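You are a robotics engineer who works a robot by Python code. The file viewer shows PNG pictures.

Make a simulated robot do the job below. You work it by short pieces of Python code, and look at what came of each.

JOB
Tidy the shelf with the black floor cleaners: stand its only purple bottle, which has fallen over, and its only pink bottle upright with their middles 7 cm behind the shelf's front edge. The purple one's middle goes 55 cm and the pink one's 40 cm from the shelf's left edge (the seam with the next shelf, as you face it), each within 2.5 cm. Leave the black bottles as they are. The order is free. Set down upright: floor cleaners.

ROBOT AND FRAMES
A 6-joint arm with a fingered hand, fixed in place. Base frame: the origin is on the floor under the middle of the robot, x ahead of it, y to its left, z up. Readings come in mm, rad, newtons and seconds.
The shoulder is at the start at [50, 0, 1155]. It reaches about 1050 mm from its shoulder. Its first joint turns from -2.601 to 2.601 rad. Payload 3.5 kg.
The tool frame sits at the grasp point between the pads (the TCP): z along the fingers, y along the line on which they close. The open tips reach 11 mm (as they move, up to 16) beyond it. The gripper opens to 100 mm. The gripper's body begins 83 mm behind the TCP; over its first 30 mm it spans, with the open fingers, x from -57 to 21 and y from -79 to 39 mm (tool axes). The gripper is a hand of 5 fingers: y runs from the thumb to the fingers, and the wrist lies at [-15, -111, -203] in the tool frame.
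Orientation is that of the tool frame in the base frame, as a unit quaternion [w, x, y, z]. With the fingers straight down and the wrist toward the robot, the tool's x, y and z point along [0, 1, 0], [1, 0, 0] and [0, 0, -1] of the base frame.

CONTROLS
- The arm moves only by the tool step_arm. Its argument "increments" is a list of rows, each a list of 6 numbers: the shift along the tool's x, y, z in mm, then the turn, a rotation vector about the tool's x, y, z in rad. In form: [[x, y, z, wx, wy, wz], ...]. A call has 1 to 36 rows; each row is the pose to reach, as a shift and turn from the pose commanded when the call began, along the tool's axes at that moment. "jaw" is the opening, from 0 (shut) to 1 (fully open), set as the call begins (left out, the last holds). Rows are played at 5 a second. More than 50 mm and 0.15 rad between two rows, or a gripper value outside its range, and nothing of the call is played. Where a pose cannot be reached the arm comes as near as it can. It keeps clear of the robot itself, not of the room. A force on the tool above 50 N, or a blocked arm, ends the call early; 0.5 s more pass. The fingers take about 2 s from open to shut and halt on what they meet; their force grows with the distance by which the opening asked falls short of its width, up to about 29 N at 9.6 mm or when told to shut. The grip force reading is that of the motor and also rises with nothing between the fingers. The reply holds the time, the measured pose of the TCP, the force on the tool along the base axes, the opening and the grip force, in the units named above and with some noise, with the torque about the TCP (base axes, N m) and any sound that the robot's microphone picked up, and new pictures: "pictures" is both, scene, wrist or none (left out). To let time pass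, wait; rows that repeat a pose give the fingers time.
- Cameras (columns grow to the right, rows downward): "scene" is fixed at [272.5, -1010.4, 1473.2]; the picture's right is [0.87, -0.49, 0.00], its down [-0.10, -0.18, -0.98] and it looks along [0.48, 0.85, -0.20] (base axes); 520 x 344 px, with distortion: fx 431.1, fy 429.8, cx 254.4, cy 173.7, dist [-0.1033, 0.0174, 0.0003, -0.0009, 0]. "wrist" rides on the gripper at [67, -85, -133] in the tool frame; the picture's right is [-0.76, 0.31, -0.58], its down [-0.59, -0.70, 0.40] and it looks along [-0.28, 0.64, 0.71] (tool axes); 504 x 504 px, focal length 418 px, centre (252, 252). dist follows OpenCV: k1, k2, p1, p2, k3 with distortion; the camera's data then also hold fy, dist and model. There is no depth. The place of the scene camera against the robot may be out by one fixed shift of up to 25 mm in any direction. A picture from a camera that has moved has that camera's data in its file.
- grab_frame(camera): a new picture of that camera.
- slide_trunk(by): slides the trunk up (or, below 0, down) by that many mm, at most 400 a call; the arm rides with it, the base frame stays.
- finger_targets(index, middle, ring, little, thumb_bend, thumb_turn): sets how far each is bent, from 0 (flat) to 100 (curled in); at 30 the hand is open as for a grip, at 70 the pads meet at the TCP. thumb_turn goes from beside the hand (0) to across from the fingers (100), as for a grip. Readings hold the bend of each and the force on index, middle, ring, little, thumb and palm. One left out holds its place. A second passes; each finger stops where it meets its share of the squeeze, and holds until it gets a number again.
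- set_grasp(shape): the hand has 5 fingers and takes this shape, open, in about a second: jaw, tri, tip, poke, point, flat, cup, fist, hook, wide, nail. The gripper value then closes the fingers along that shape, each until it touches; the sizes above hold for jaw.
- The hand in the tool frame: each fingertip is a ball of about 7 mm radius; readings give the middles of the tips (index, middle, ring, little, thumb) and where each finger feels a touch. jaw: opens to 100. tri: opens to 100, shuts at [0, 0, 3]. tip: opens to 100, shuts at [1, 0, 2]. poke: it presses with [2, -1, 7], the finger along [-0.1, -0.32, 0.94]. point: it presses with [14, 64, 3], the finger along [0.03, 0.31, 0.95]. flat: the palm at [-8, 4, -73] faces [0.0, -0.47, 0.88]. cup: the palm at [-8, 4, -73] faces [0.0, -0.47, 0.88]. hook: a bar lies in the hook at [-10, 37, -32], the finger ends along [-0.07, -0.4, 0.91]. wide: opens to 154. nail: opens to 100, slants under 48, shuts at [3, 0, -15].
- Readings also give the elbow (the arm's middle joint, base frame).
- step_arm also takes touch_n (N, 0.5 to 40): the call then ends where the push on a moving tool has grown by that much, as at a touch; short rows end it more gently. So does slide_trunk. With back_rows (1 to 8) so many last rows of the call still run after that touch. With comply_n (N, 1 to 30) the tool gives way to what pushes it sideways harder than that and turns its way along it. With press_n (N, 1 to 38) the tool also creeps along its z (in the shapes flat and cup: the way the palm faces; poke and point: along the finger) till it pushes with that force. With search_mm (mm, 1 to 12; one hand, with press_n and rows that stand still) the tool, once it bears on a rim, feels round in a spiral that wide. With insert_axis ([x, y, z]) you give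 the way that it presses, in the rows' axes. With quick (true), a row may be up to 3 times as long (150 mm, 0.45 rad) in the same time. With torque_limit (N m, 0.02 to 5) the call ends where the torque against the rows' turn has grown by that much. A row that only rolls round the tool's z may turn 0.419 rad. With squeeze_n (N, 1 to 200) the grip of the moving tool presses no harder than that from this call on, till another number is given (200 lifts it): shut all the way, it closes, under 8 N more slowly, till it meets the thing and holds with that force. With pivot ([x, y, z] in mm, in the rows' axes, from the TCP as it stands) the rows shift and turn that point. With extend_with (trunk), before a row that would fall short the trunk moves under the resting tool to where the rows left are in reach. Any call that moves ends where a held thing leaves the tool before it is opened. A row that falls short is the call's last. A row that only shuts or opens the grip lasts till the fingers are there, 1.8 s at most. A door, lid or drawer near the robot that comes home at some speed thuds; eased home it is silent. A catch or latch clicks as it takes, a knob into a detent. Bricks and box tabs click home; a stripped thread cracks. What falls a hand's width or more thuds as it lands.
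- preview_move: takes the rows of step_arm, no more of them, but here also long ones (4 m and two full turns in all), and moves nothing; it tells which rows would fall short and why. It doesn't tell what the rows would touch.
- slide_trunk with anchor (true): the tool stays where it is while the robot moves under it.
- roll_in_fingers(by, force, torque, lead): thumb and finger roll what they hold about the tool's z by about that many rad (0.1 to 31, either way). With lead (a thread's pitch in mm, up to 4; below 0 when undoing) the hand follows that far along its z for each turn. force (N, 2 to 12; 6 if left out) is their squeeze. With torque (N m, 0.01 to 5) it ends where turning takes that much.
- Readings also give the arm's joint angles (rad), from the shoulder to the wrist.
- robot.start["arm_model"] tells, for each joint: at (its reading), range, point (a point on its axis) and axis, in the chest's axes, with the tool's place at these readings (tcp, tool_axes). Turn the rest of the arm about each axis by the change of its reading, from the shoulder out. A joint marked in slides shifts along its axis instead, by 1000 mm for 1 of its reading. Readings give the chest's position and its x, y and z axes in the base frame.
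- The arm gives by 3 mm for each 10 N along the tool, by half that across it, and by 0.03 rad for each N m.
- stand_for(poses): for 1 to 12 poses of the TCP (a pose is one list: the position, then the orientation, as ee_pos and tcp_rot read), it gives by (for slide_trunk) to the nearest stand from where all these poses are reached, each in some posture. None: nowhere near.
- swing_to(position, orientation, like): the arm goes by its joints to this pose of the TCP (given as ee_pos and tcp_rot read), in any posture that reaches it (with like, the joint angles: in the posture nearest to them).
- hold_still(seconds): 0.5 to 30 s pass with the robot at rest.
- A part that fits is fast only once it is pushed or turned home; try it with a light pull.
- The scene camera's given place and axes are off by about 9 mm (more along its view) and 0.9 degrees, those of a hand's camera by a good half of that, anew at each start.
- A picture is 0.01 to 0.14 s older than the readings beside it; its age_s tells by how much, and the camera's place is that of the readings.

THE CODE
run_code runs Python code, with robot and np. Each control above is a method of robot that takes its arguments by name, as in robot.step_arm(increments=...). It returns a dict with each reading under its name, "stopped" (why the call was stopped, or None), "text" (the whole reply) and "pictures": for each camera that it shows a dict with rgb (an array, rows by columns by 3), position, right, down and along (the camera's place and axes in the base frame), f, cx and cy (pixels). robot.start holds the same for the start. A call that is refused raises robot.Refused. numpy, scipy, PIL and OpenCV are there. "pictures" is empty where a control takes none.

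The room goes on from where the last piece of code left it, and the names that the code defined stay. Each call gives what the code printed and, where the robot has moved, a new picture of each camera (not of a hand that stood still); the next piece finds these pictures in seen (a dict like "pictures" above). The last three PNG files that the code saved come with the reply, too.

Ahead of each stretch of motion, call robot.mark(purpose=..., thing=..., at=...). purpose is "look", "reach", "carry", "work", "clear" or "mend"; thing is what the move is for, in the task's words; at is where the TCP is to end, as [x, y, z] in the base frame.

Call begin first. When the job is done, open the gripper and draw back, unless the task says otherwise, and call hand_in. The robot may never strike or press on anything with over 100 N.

Request:
begin()

```text
The code runs in /workdir/runs/start0.
clock: 0.0
ee_pos: [540.3, -299.6, 1412.4]
tcp_rot: [0.001, 0.707, 0.707, 0.0]
contact_force: [0.8, 0.4, -0.1]
torque: [0.01, 0.0, 0.01]
finger_gap: 100.0
finger_force: 0.1
shape: jaw
bend: [30.0, 30.0, 30.0, 30.0, 30.0, 98.0]
finger forces: [0.1, 0.0, 0.1, 0.0, 0.0, 0.0]
fingertips: [[5.9, 55.1, 0.7], [-10.6, 57.3, 3.5], [-27.5, 56.8, 0.8], [-43.4, 52.8, -20.7], [-0.6, -58.0, 3.1]]
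joint angles: [0.691, 2.321, 0.0, 0.195, 0.403, -1.777, -0.496]
elbow: [373.7, -267.0, 1548.2]
trunk travel left (down, up): [-650.0, 60.0]
chest position: [-1.2, -0.1, 1154.8]
chest axes: [[1.0, -0.0002, 0.001], [0.0002, 1.0, 0.0], [-0.001, 0.0, 1.0]]
at 0 s; pictures: scene, wrist
```

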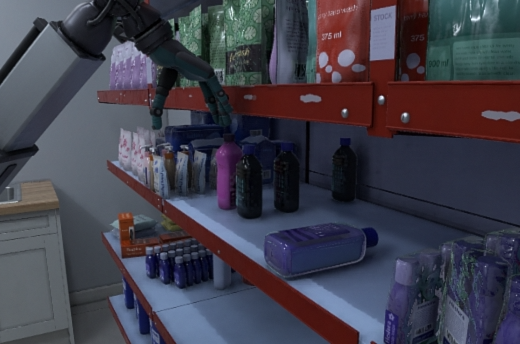

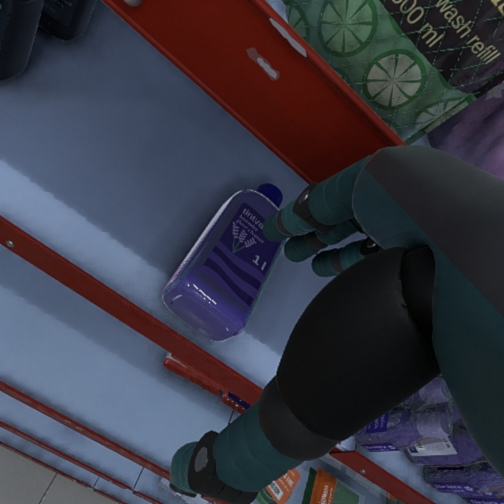

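```python
import numpy as np, cv2
from PIL import Image
s=robot.start
for k,v in s.items():
    if k!='pictures': print(k, v)
for c,p in s['pictures'].items():
    print(c,{k:v for k,v in p.items() if k!='rgb'})
def up(rgb,name,box=None,sc=3,gain=1.0):
    im=Image.fromarray(np.clip((rgb/255.)**(1/gain)*255,0,255).astype(np.uint8))
    if box: im=im.crop(box)
    im=im.resize((int(im.width*sc),int(im.height*sc)),Image.BICUBIC); im.save(name)
up(s['pictures']['scene']['rgb'],'a.png',sc=3,gain=1.5)
up(s['pictures']['wrist']['rgb'],'b.png',sc=2.5,gain=1.5)
```

```text
stopped None
text clock: 0.0
ee_pos: [540.3, -299.6, 1412.4]
tcp_rot: [0.001, 0.707, 0.707, 0.0]
contact_force: [0.8, 0.4, -0.1]
torque: [0.01, 0.0, 0.01]
finger_gap: 100.0
finger_force: 0.1
shape: jaw
bend: [30.0, 30.0, 30.0, 30.0, 30.0, 98.0]
finger forces: [0.1, 0.0, 0.1, 0.0, 0.0, 0.0]
fingertips: [[5.9, 55.1, 0.7], [-10.6, 57.3, 3.5], [-27.5, 56.8, 0.8], [-43.4, 52.8, -20.7], [-0.6, -58.0, 3.1]]
joint angles: [0.691, 2.321, 0.0, 0.195, 0.403, -1.777, -0.496]
elbow: [373.7, -267.0, 1548.2]
trunk travel left (down, up): [-650.0, 60.0]
chest position: [-1.2, -0.1, 1154.8]
chest axes: [[1.0, -0.0002, 0.001], [0.0002, 1.0, 0.0], [-0.001, 0.0, 1.0]]
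clock 0.0
ee_pos [540.3, -299.6, 1412.4]
tcp_rot [0.001, 0.707, 0.707, 0.0]
contact_force [0.8, 0.4, -0.1]
torque [0.01, 0.0, 0.01]
finger_gap 100.0
finger_force 0.1
shape jaw
bend [30.0, 30.0, 30.0, 30.0, 30.0, 98.0]
finger forces [0.1, 0.0, 0.1, 0.0, 0.0, 0.0]
fingertips [[5.9, 55.1, 0.7], [-10.6, 57.3, 3.5], [-27.5, 56.8, 0.8], [-43.4, 52.8, -20.7], [-0.6, -58.0, 3.1]]
joint angles [0.691, 2.321, 0.0, 0.195, 0.403, -1.777, -0.496]
elbow [373.7, -267.0, 1548.2]
trunk travel left (down, up) [-650.0, 60.0]
chest position [-1.2, -0.1, 1154.8]
chest axes [[1.0, -0.0002, 0.001], [0.0002, 1.0, 0.0], [-0.001, 0.0, 1.0]]
arm_model {'at': [0.6908, 2.32146, 0.0, 0.19478, 0.4023, -1.77762, -0.49602], 'range': [[-2.56563, 2.56563], [0.66323, 2.40855], [0.0, 0.0], [0.0, 0.33161], [-2.86234, 2.86234], [-2.00713, 2.00713], [-3.00197, 3.00197]], 'point': [[51.0, 0.0, -129.7], [51.1, 0.0, 0.3], [254.3, -167.7, 245.6], [375.5, -267.8, 392.0], [375.5, -267.8, 392.0], [431.9, -314.4, 460.2], [471.0, -314.4, 408.2]], 'axis': [[-0.001, 0.0, -1.0], [-0.6372, -0.7707, 0.0006], [0.0, 0.0, 0.0], [0.5643, -0.4659, 0.6815], [0.5643, -0.4659, 0.6815], [-0.3807, -0.8794, -0.286], [0.6011, -0.0003, -0.7992]], 'slides': [False, False, False, True, False, False, False], 'tcp': [542.9, -299.4, 257.1], 'tool_axes': [[0.0004, 1.0, -0.0001], [1.0, -0.0004, -0.0009], [-0.0009, -0.0001, -1.0]]}
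scene {'position': array([  272.5, -1010.4,  1473.2]), 'right': array([ 0.8721, -0.4893,  0.    ]), 'down': array([-0.0999, -0.178 , -0.979 ]), 'along': array([ 0.479 ,  0.8538, -0.2041]), 'f': 431.1, 'cx': 254.4, 'cy': 173.7, 'fy': 429.8, 'dist': array([-0.1033,  0.0174,  0.0003, -0.0009,  0.    ]), 'model': 'radial', 'age_s': 0.031}
wrist {'position': array([ 454.3, -231.4, 1545.4]), 'right': array([ 0.3069, -0.7571,  0.5767]), 'down': array([-0.7023, -0.5891, -0.3996]), 'along': array([ 0.6423, -0.2825, -0.7125]), 'f': 417.6, 'cx': 252.0, 'cy': 252.0, 'age_s': 0.048}
at 0 s; pictures: a.png, b.png
```

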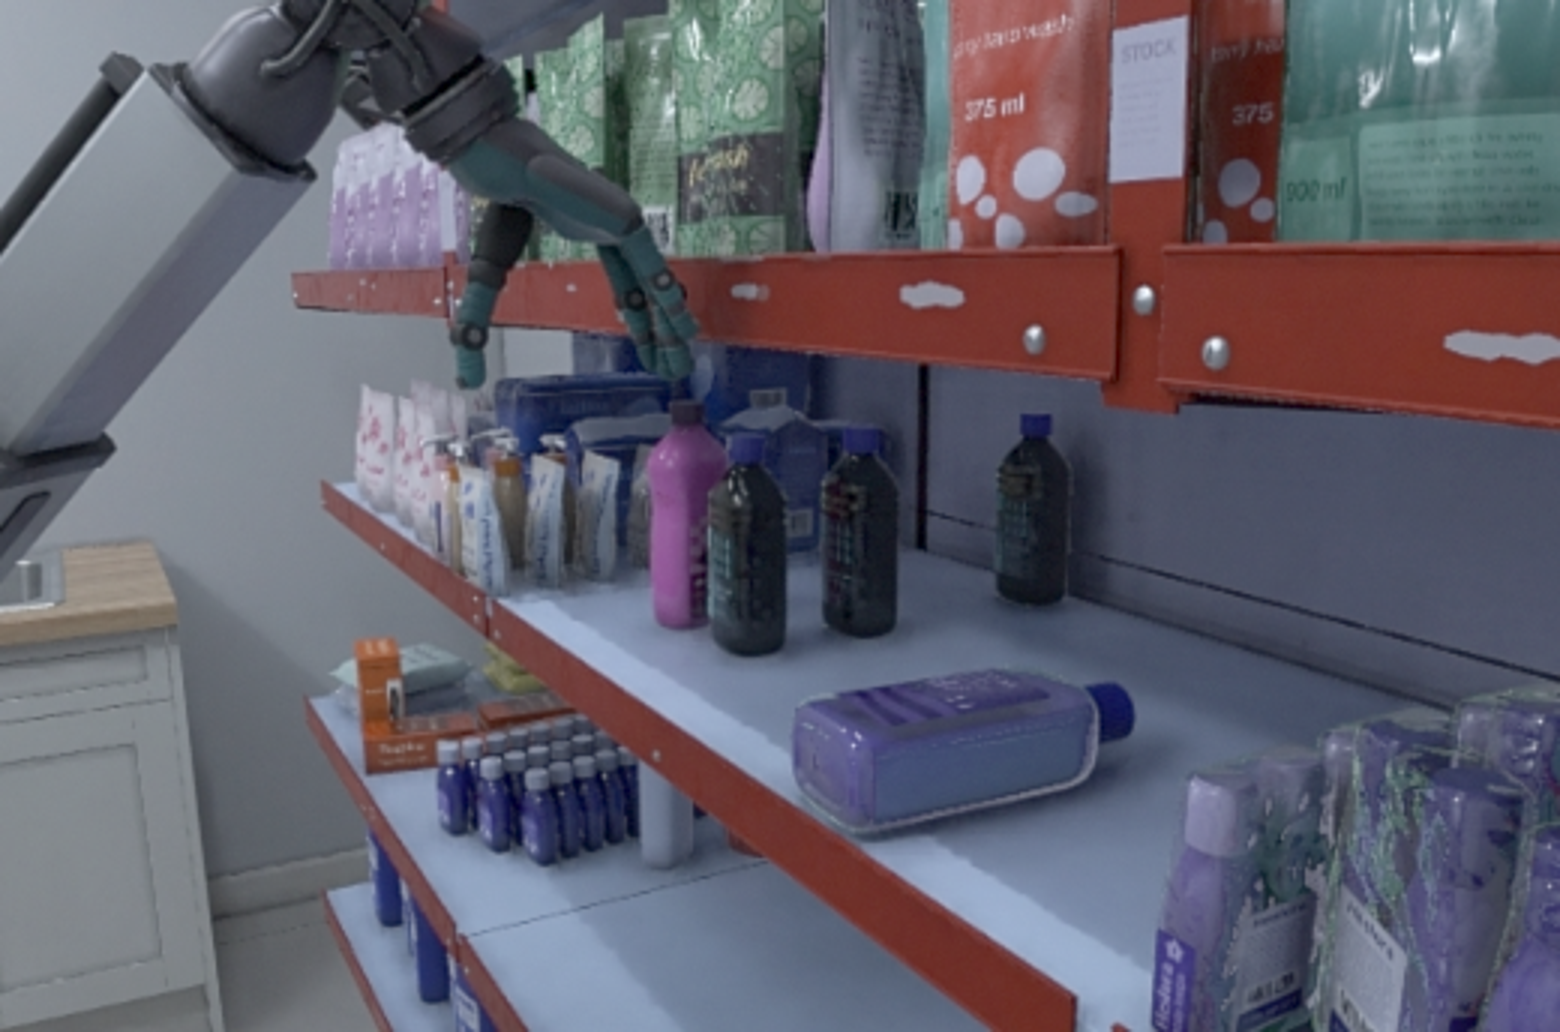

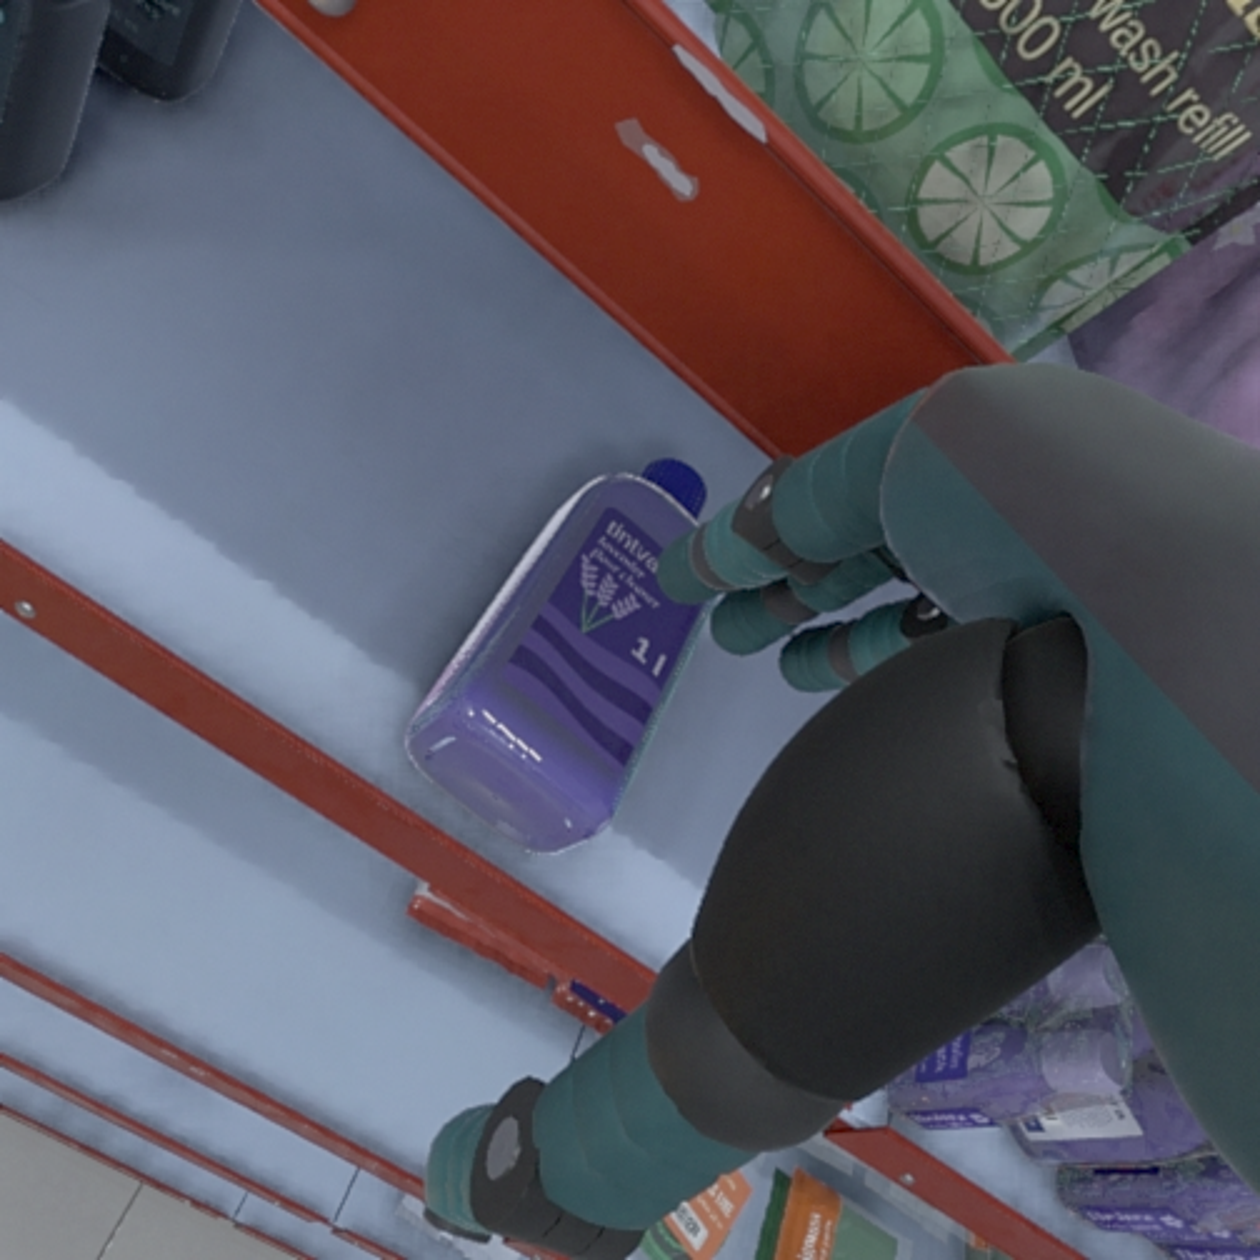

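```python
def avg(cam,n=6):
    ps=[robot.grab_frame(camera=cam) for _ in range(n)]
    ps=[p['pictures'][cam] if 'pictures' in p else p for p in ps]
    p=dict(ps[-1]); p['rgb']=np.mean([q['rgb'].astype(float) for q in ps],axis=0)
    return p
S0=avg('scene'); W0=avg('wrist')
print({k:v for k,v in W0.items() if k!='rgb'})
from PIL import ImageDraw
def zoom(p,name,box,sc=6,gain=1.5,grid=10,pts=None,lines=None):
    rgb=p['rgb']
    im=Image.fromarray(np.clip((rgb/255.)**(1/gain)*255,0,255).astype(np.uint8)).crop(box)
    im=im.resize((int(im.width*sc),int(im.height*sc)),Image.BICUBIC)
    d=ImageDraw.Draw(im)
    T=lambda u,v:((u-box[0]+0.5)*sc,(v-box[1]+0.5)*sc)
    if grid:
        for u in range((box[0]//grid+1)*grid,box[2],grid):
            x,_=T(u,0); d.line([x,0,x,8],fill=(255,255,0)); d.text((x+2,8),str(u),fill=(255,255,0))
        for v in range((box[1]//grid+1)*grid,box[3],grid):
            _,y=T(0,v); d.line([0,y,8,y],fill=(255,255,0)); d.text((10,y-5),str(v),fill=(255,255,0))
        for u in range((box[0]//grid+1)*grid,box[2],grid):
            for v in range((box[1]//grid+1)*grid,box[3],grid):
                x,y=T(u,v); d.point([x,y],fill=(255,255,0)); d.point([x+1,y],fill=(255,255,0))
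    if pts is not None:
        for q in pts:
            x,y=T(q[0],q[1]); d.ellipse([x-3,y-3,x+3,y+3],outline=(0,255,0))
    if lines is not None:
        for L in lines:
            d.line([T(q[0],q[1]) for q in L],fill=(0,255,0))
    im.save(name)
zoom(S0,'a.png',(240,200,400,344),sc=8)
zoom(S0,'b.png',(140,120,370,270),sc=6)
zoom(W0,'c.png',(140,160,320,420),sc=5)
```

```text
{'position': array([ 454.3, -231.4, 1545.4]), 'right': array([ 0.3069, -0.7571,  0.5767]), 'down': array([-0.7023, -0.5891, -0.3996]), 'along': array([ 0.6423, -0.2825, -0.7125]), 'f': 417.6, 'cx': 252.0, 'cy': 252.0, 'age_s': 0.048}
at 0 s; pictures: a.png, b.png, c.png
```

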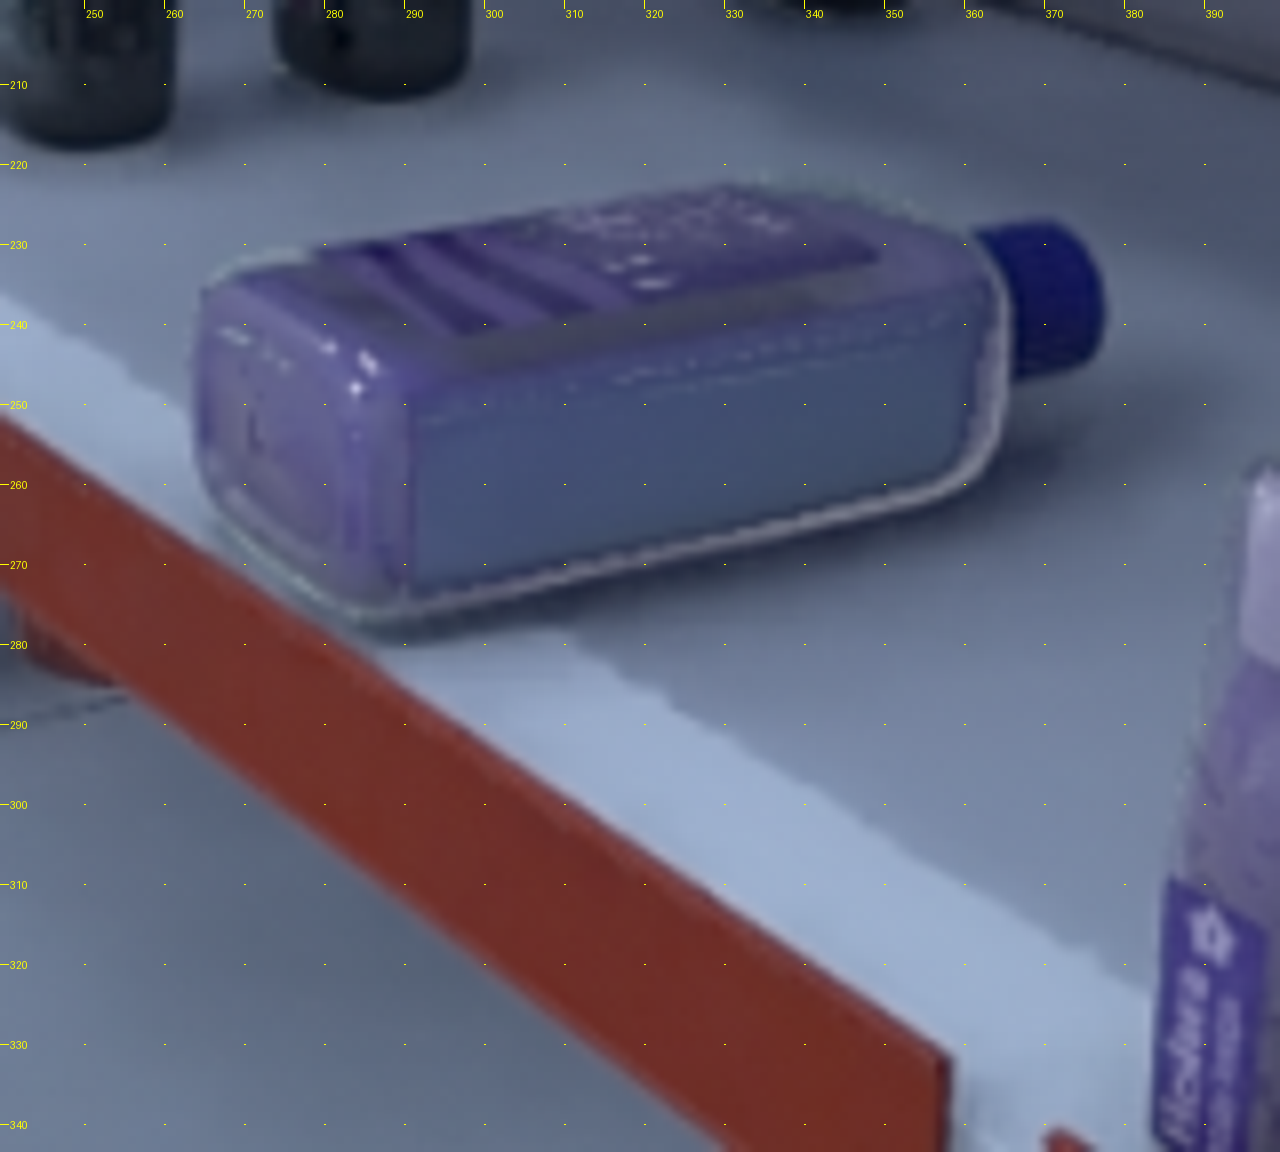

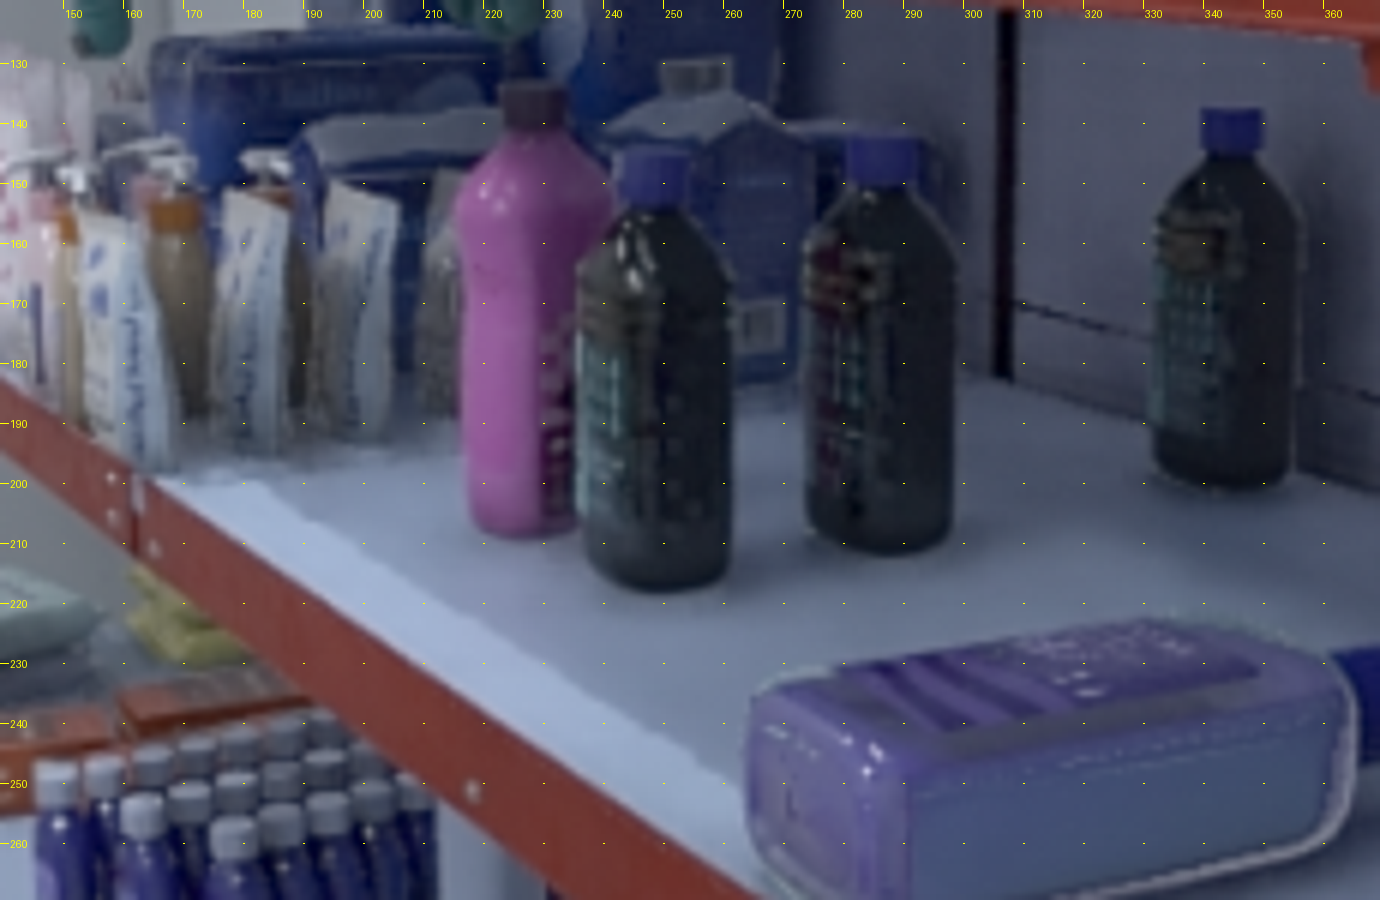

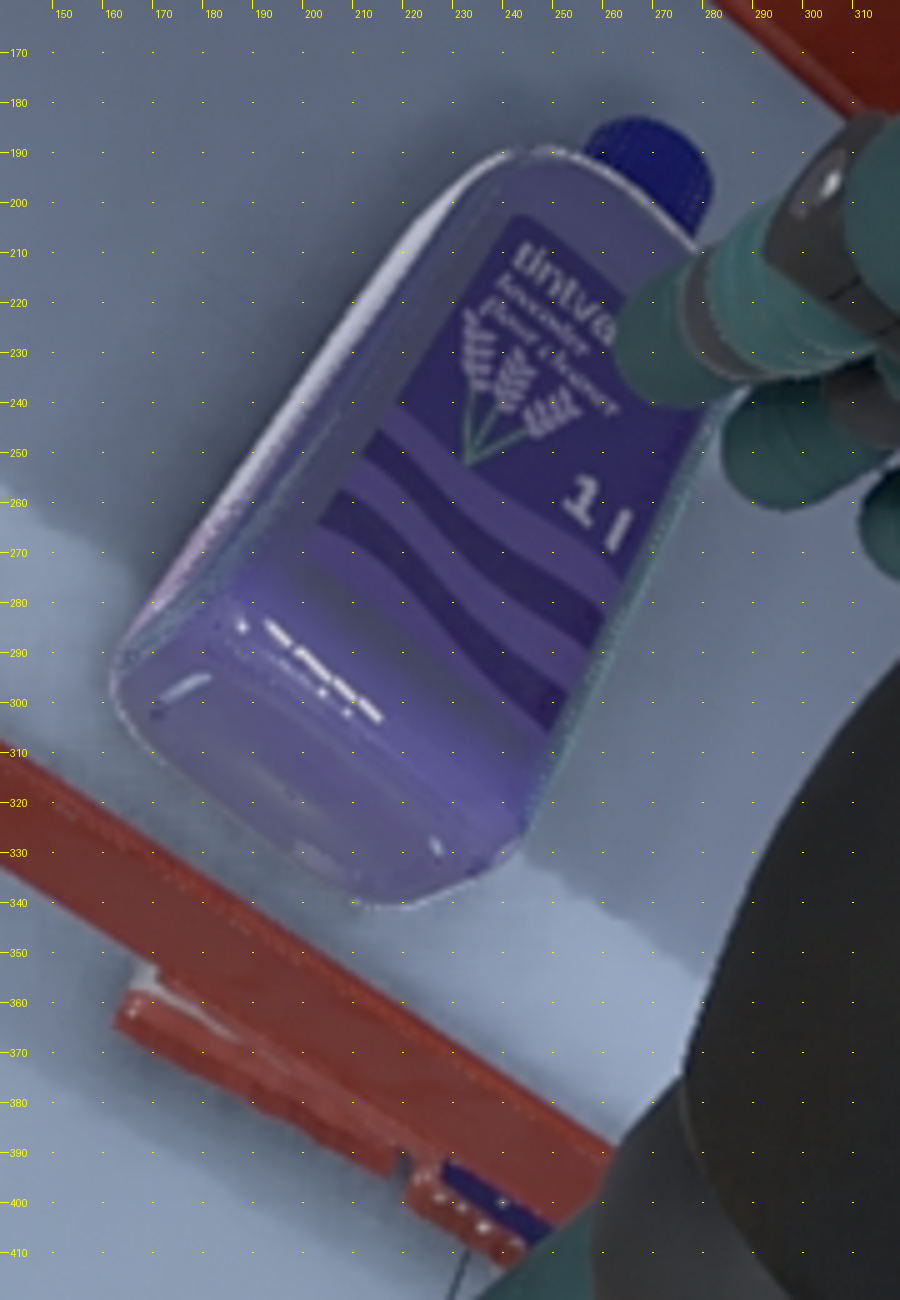

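```python
def ray(p,u,v):
    fy=p.get('fy',p['f'])
    if 'dist' in p and p['dist'] is not None:
        K=np.array([[p['f'],0,p['cx']],[0,fy,p['cy']],[0,0,1.]])
        x,y=cv2.undistortPoints(np.array([[[u,v]]],float),K,np.array(p['dist'],float))[0,0]
    else:
        x,y=(u-p['cx'])/p['f'],(v-p['cy'])/fy
    d=np.array(p['right'])*x+np.array(p['down'])*y+np.array(p['along'])
    return np.array(p['position'],float),d/np.linalg.norm(d)
def proj(p,X):
    X=np.atleast_2d(np.array(X,float))-p['position']
    z=X@p['along']; x=X@p['right']/z; y=X@p['down']/z
    if 'dist' in p and p['dist'] is not None:
        k1,k2,p1,p2,k3=p['dist']; r2=x*x+y*y; g=1+k1*r2+k2*r2**2+k3*r2**3
        x,y=x*g+2*p1*x*y+p2*(r2+2*x*x), y*g+p1*(r2+2*y*y)+2*p2*x*y
    return np.c_[p['cx']+p['f']*x,p['cy']+p.get('fy',p['f'])*y]
def tri(*obs):
    A=np.zeros((3,3));b=np.zeros(3);rs=[]
    for p,u,v in obs:
        o,d=ray(p,u,v);M=np.eye(3)-np.outer(d,d);A+=M;b+=M@o;rs.append((o,M))
    X=np.linalg.solve(A,b)
    return X.round(1),[round(float(np.linalg.norm(M@(X-o))),1) for o,M in rs]
def onplane(p,u,v,ax,val):
    o,d=ray(p,u,v); return (o+d*(val-o[ax])/d[ax]).round(1)
print('rivet',tri((S0,218.2,251.2),(W0,9.8,243.3)))
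print('1',tri((S0,317,232.2),(W0,256,260)))
print('l',tri((S0,321,234.8),(W0,263,265.5)))
print('stripe end',tri((S0,297,241.3),(W0,248,306.5)))
print('cap',tri((S0,369,237),(W0,269,197)))
print('thumb',proj(S0,[540.3-58,-299.6-0.6,1412.4-3]), 'idx',proj(S0,[540.3+55.1,-299.6+5.9,1412.4-.7]),'ring',proj(S0,[540.3+56.8,-299.6-27.5,1412.4-.8]))
print('wrist tips',proj(W0,[[540.3-58,-299.6-0.6,1412.4-3],[540.3+55.1,-299.6+5.9,1412.4-.7],[540.3+57.3,-299.6-10.6,1412.4-3.5],[540.3+56.8,-299.6-27.5,1412.4-.8]]))
tips=[[540.3-58,-299.6-0.6,1412.4-3],[540.3+55.1,-299.6+5.9,1412.4-.7],[540.3+57.3,-299.6-10.6,1412.4-3.5],[540.3+56.8,-299.6-27.5,1412.4-.8]]
zoom(S0,'a.png',(130,60,400,150),sc=5,pts=proj(S0,tips))
zoom(W0,'b.png',(0,0,504,504),sc=2.6,pts=proj(W0,tips),grid=20)
zoom(W0,'c.png',(300,400,420,504),sc=8)
```

```text
rivet (array([ 658. , -158.1, 1097.3]), [2.8, 2.8])
1 (array([ 765.8, -379.9, 1192.4]), [0.5, 0.5])
l (array([ 766.8, -391.5, 1190.8]), [0.7, 0.7])
stripe end (array([ 708. , -394.5, 1188.9]), [0.2, 0.2])
cap (array([ 910.8, -375.4, 1155. ]), [1.3, 1.3])
thumb [[156.47587399 123.33651734]] idx [[216.26037436 118.88065658]] ring [[225.04769511 120.19167053]]
wrist tips [[196.81702294 485.83068043]
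 [279.42989228 233.5978119 ]
 [301.18749375 252.64525436]
 [328.30218653 270.63778855]]
at 0 s; pictures: a.png, b.png, c.png
```

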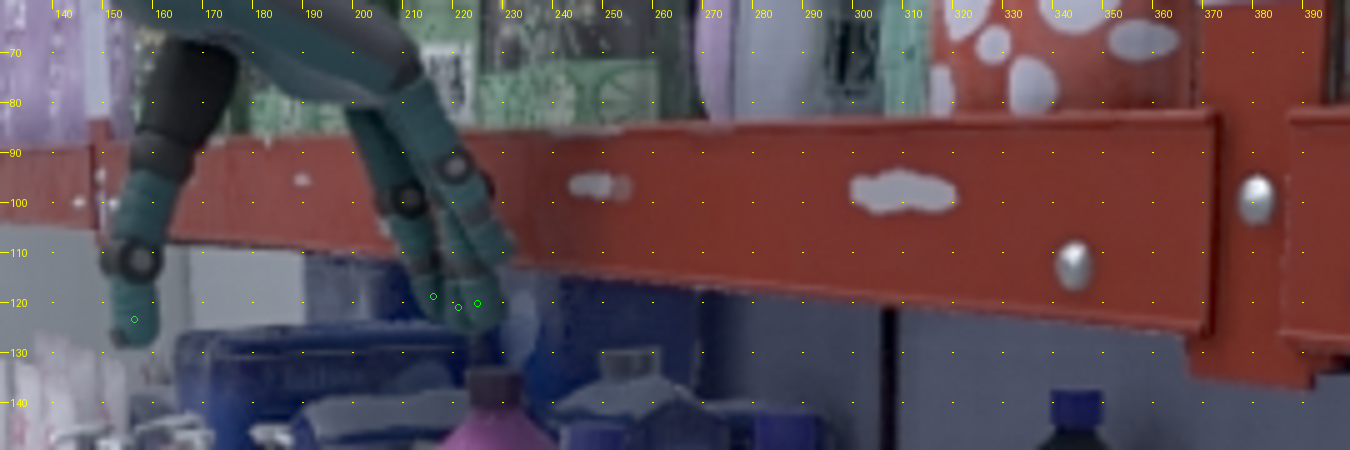

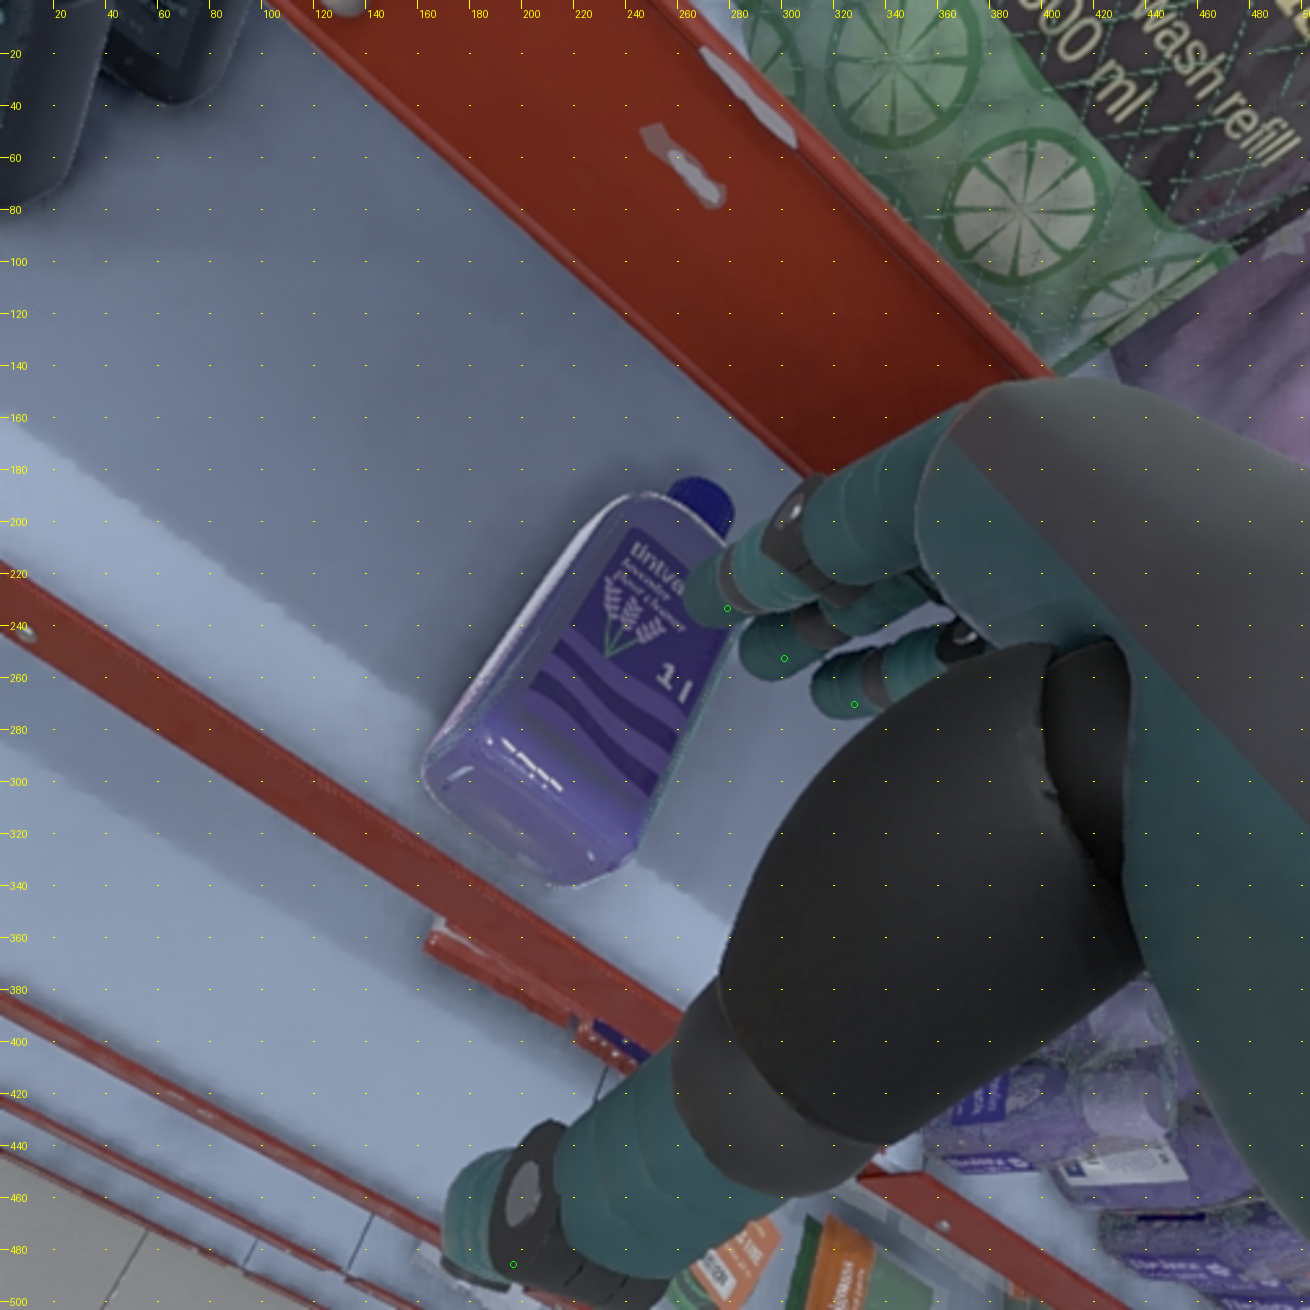

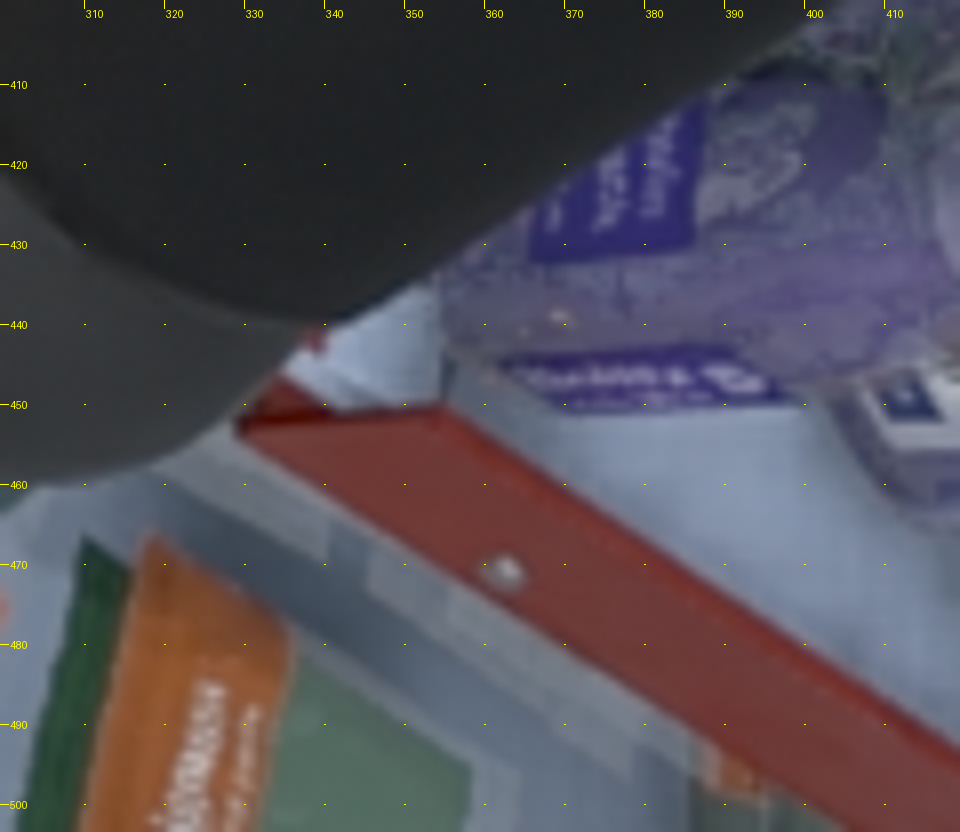

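```python
def redness(p):
    r=p['rgb']; return r[...,0]-0.5*(r[...,1]+r[...,2])
from scipy.ndimage import map_coordinates
def edge_pts(p,a,b,n=30,w=4,sign=None,img=None):
    R=redness(p) if img is None else img
    a=np.array(a,float);b=np.array(b,float);t=(b-a)/np.linalg.norm(b-a);nn=np.array([-t[1],t[0]])
    out=[]
    ss=np.arange(-w,w+.01,.25)
    for f in np.linspace(0,1,n):
        c=a+(b-a)*f
        P=c+ss[:,None]*nn
        v=np.mean([map_coordinates(R,[(P+k*t)[:,1],(P+k*t)[:,0]],order=1,mode='nearest') for k in (-1,0,1)],axis=0)
        g=np.abs(np.gradient(v)); g=np.maximum(g-0.4*g.max(),0)
        out.append(c+nn*(g@ss/g.sum()))
    return np.array(out)
def plane_of(p,pts):
    D=np.array([ray(p,*q)[1] for q in pts]); n=np.linalg.svd(D)[2][-1]
    return n, n@p['position'], np.std(D@n)*p['f']
def line3(p1,e1,p2,e2):
    n1,d1,s1=plane_of(p1,e1); n2,d2,s2=plane_of(p2,e2)
    t=np.cross(n1,n2); t/=t[1]
    o=[np.linalg.solve(np.array([n1,n2,[0,1,0]]),[d1,d2,y]).round(1) for y in (200,-200,-600)]
    return t.round(4),o,round(s1,2),round(s2,2)
E={}
E['top']=(edge_pts(S0,(166,201),(355,329.5)),edge_pts(W0,(3,217.5),(255,385)))
E['bot']=(edge_pts(S0,(166,215),(325,340)),edge_pts(W0,(3,246),(160,346)))
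E['ubot']=(edge_pts(S0,(235,113),(365,126),w=3),edge_pts(W0,(105,3),(305,178)))
E['utop']=(edge_pts(S0,(225,85.5),(312,83),w=3),edge_pts(W0,(268,3),(400,140)))
for k,(a,b) in E.items(): print(k,line3(S0,a,W0,b))
print('chip',tri((S0,247.5,96.8),(W0,266,68)),tri((S0,254,97),(W0,251,53)),tri((S0,254,97),(W0,274,76)),tri((S0,243.5,96.5),(W0,251,53)))
print('rail end',tri((S0,370.5,340.5),(W0,355,450)), tri((S0,358,331),(W0,340,442)))
zoom(S0,'a.png',(0,0,520,344),sc=3,pts=np.vstack([e[0] for e in E.values()]),grid=20)
zoom(W0,'b.png',(0,0,504,504),sc=2.5,pts=np.vstack([e[1] for e in E.values()]),grid=20)
```

```text
top (array([ 0.0146,  1.    , -0.029 ]), [array([ 674.1,  200. , 1111. ]), array([ 668.3, -200. , 1122.6]), array([ 662.5, -600. , 1134.1])], np.float64(0.05), np.float64(0.07))
bot (array([ 0.014 ,  1.    , -0.0311]), [array([ 672.4,  200. , 1058.8]), array([ 666.7, -200. , 1071.3]), array([ 661.1, -600. , 1083.7])], np.float64(0.19), np.float64(0.06))
ubot (array([ 0.0294,  1.    , -0.0182]), [array([ 643.4,  200. , 1412. ]), array([ 631.6, -200. , 1419.3]), array([ 619.9, -600. , 1426.6])], np.float64(0.08), np.float64(0.05))
utop (array([ 0.0493,  1.    , -0.0189]), [array([ 653.6,  200. , 1462.1]), array([ 633.9, -200. , 1469.7]), array([ 614.1, -600. , 1477.3])], np.float64(0.4), np.float64(0.12))
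chip (array([ 679. , -245.1, 1438.3]), [12.4, 12.4]) (array([ 696.7, -235.2, 1433.8]), [16.7, 16.7]) (array([ 688.4, -252.4, 1435.8]), [14.8, 14.8]) (array([ 676.3, -233.9, 1439.3]), [11.7, 11.7])
rail end (array([ 663.4, -638.1, 1132.5]), [0.2, 0.2]) (array([ 662.8, -611.9, 1132.4]), [1.3, 1.3])
at 0 s; pictures: a.png, b.png
```

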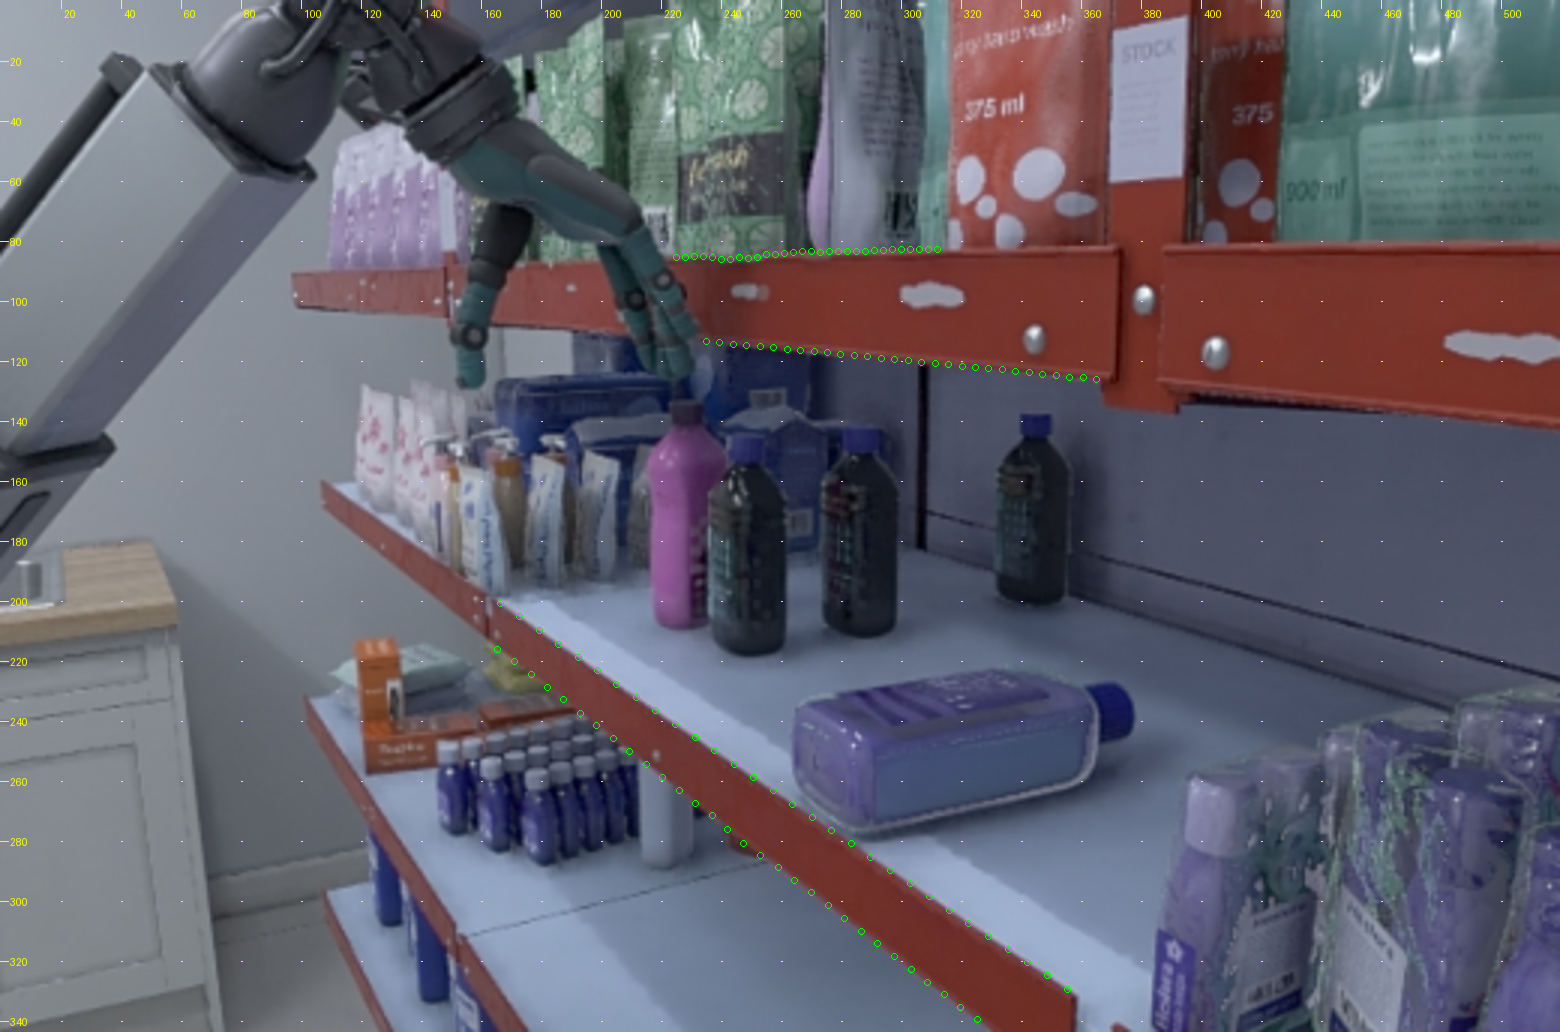

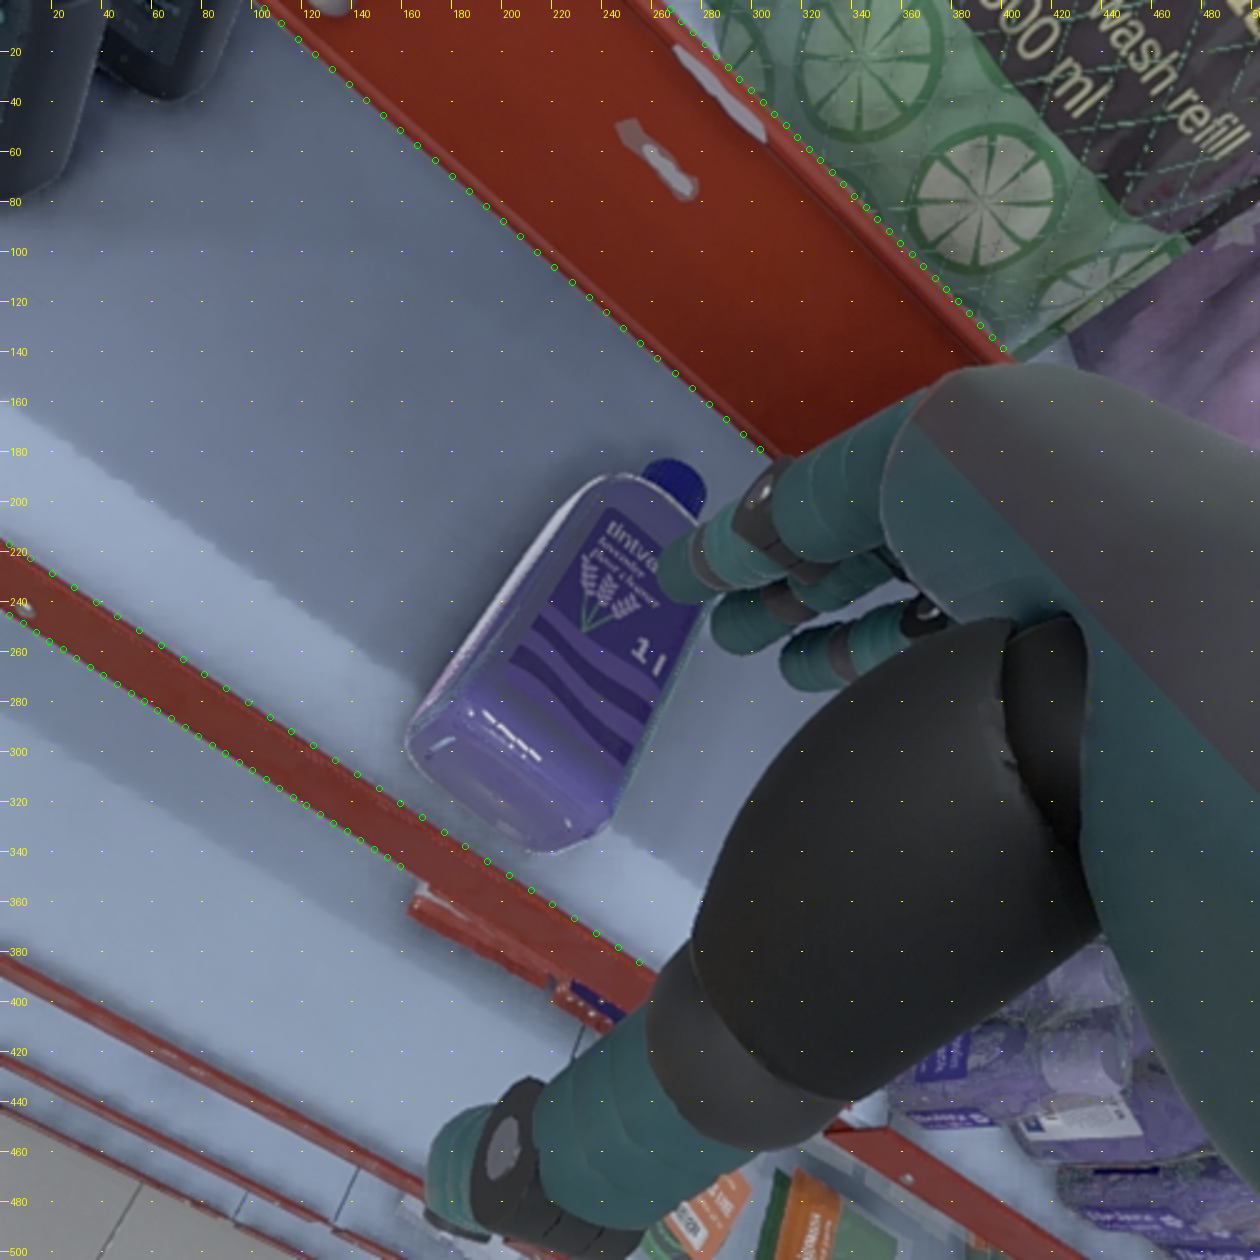

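```python
from scipy.spatial.transform import Rotation as Rot
from scipy.optimize import least_squares
def q2R(q): return Rot.from_quat([q[1],q[2],q[3],q[0]]).as_matrix()
def R2q(R):
    x,y,z,w=Rot.from_matrix(R).as_quat(); return [w,x,y,z]
def adj(p,d):
    # d: shift (camera axes) and rotation vector (camera axes)
    C=np.array([p['right'],p['down'],p['along']],float).T
    U,_,Vt=np.linalg.svd(C); C=U@Vt
    C2=C@Rot.from_rotvec(d[3:6]).as_matrix()
    q=dict(p); q['position']=np.array(p['position'])+C@d[:3]
    q['right'],q['down'],q['along']=C2.T
    return q
gray=lambda p:p['rgb'].mean(axis=2)
# more lines
E2={}
E2['s_top_left']=edge_pts(S0,(110,161),(150,188.5),n=10,w=3)
E2['s_ubot_r']=edge_pts(S0,(420,132),(515,141),n=15,w=3)
E2['s_utop2']=np.vstack([edge_pts(S0,(275,83.3),(312,82.5),n=8,w=2.5),edge_pts(S0,(430,80.5),(515,80),n=12,w=3)])
E2['s_ubot_l']=edge_pts(S0,(102,102.5),(145,105.5),n=10,w=3)
E2['s_l2top']=edge_pts(S0,(106,236),(172,340),n=20,w=2.5)
E2['w_l2top']=edge_pts(W0,(3,382.5),(160,473),n=20,w=3)
E2['w_top_r']=edge_pts(W0,(360,453.5),(430,501),n=10,w=3)
zoom(S0,'a.png',(0,0,520,344),sc=3,pts=np.vstack([v for k,v in E2.items() if k[0]=='s']),grid=20)
zoom(S0,'b.png',(280,100,520,260),sc=6,gain=2)
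zoom(S0,'c.png',(140,100,240,135),sc=14,pts=proj(S0,tips),grid=5)
```

```text
at 0 s; pictures: a.png, b.png, c.png
```

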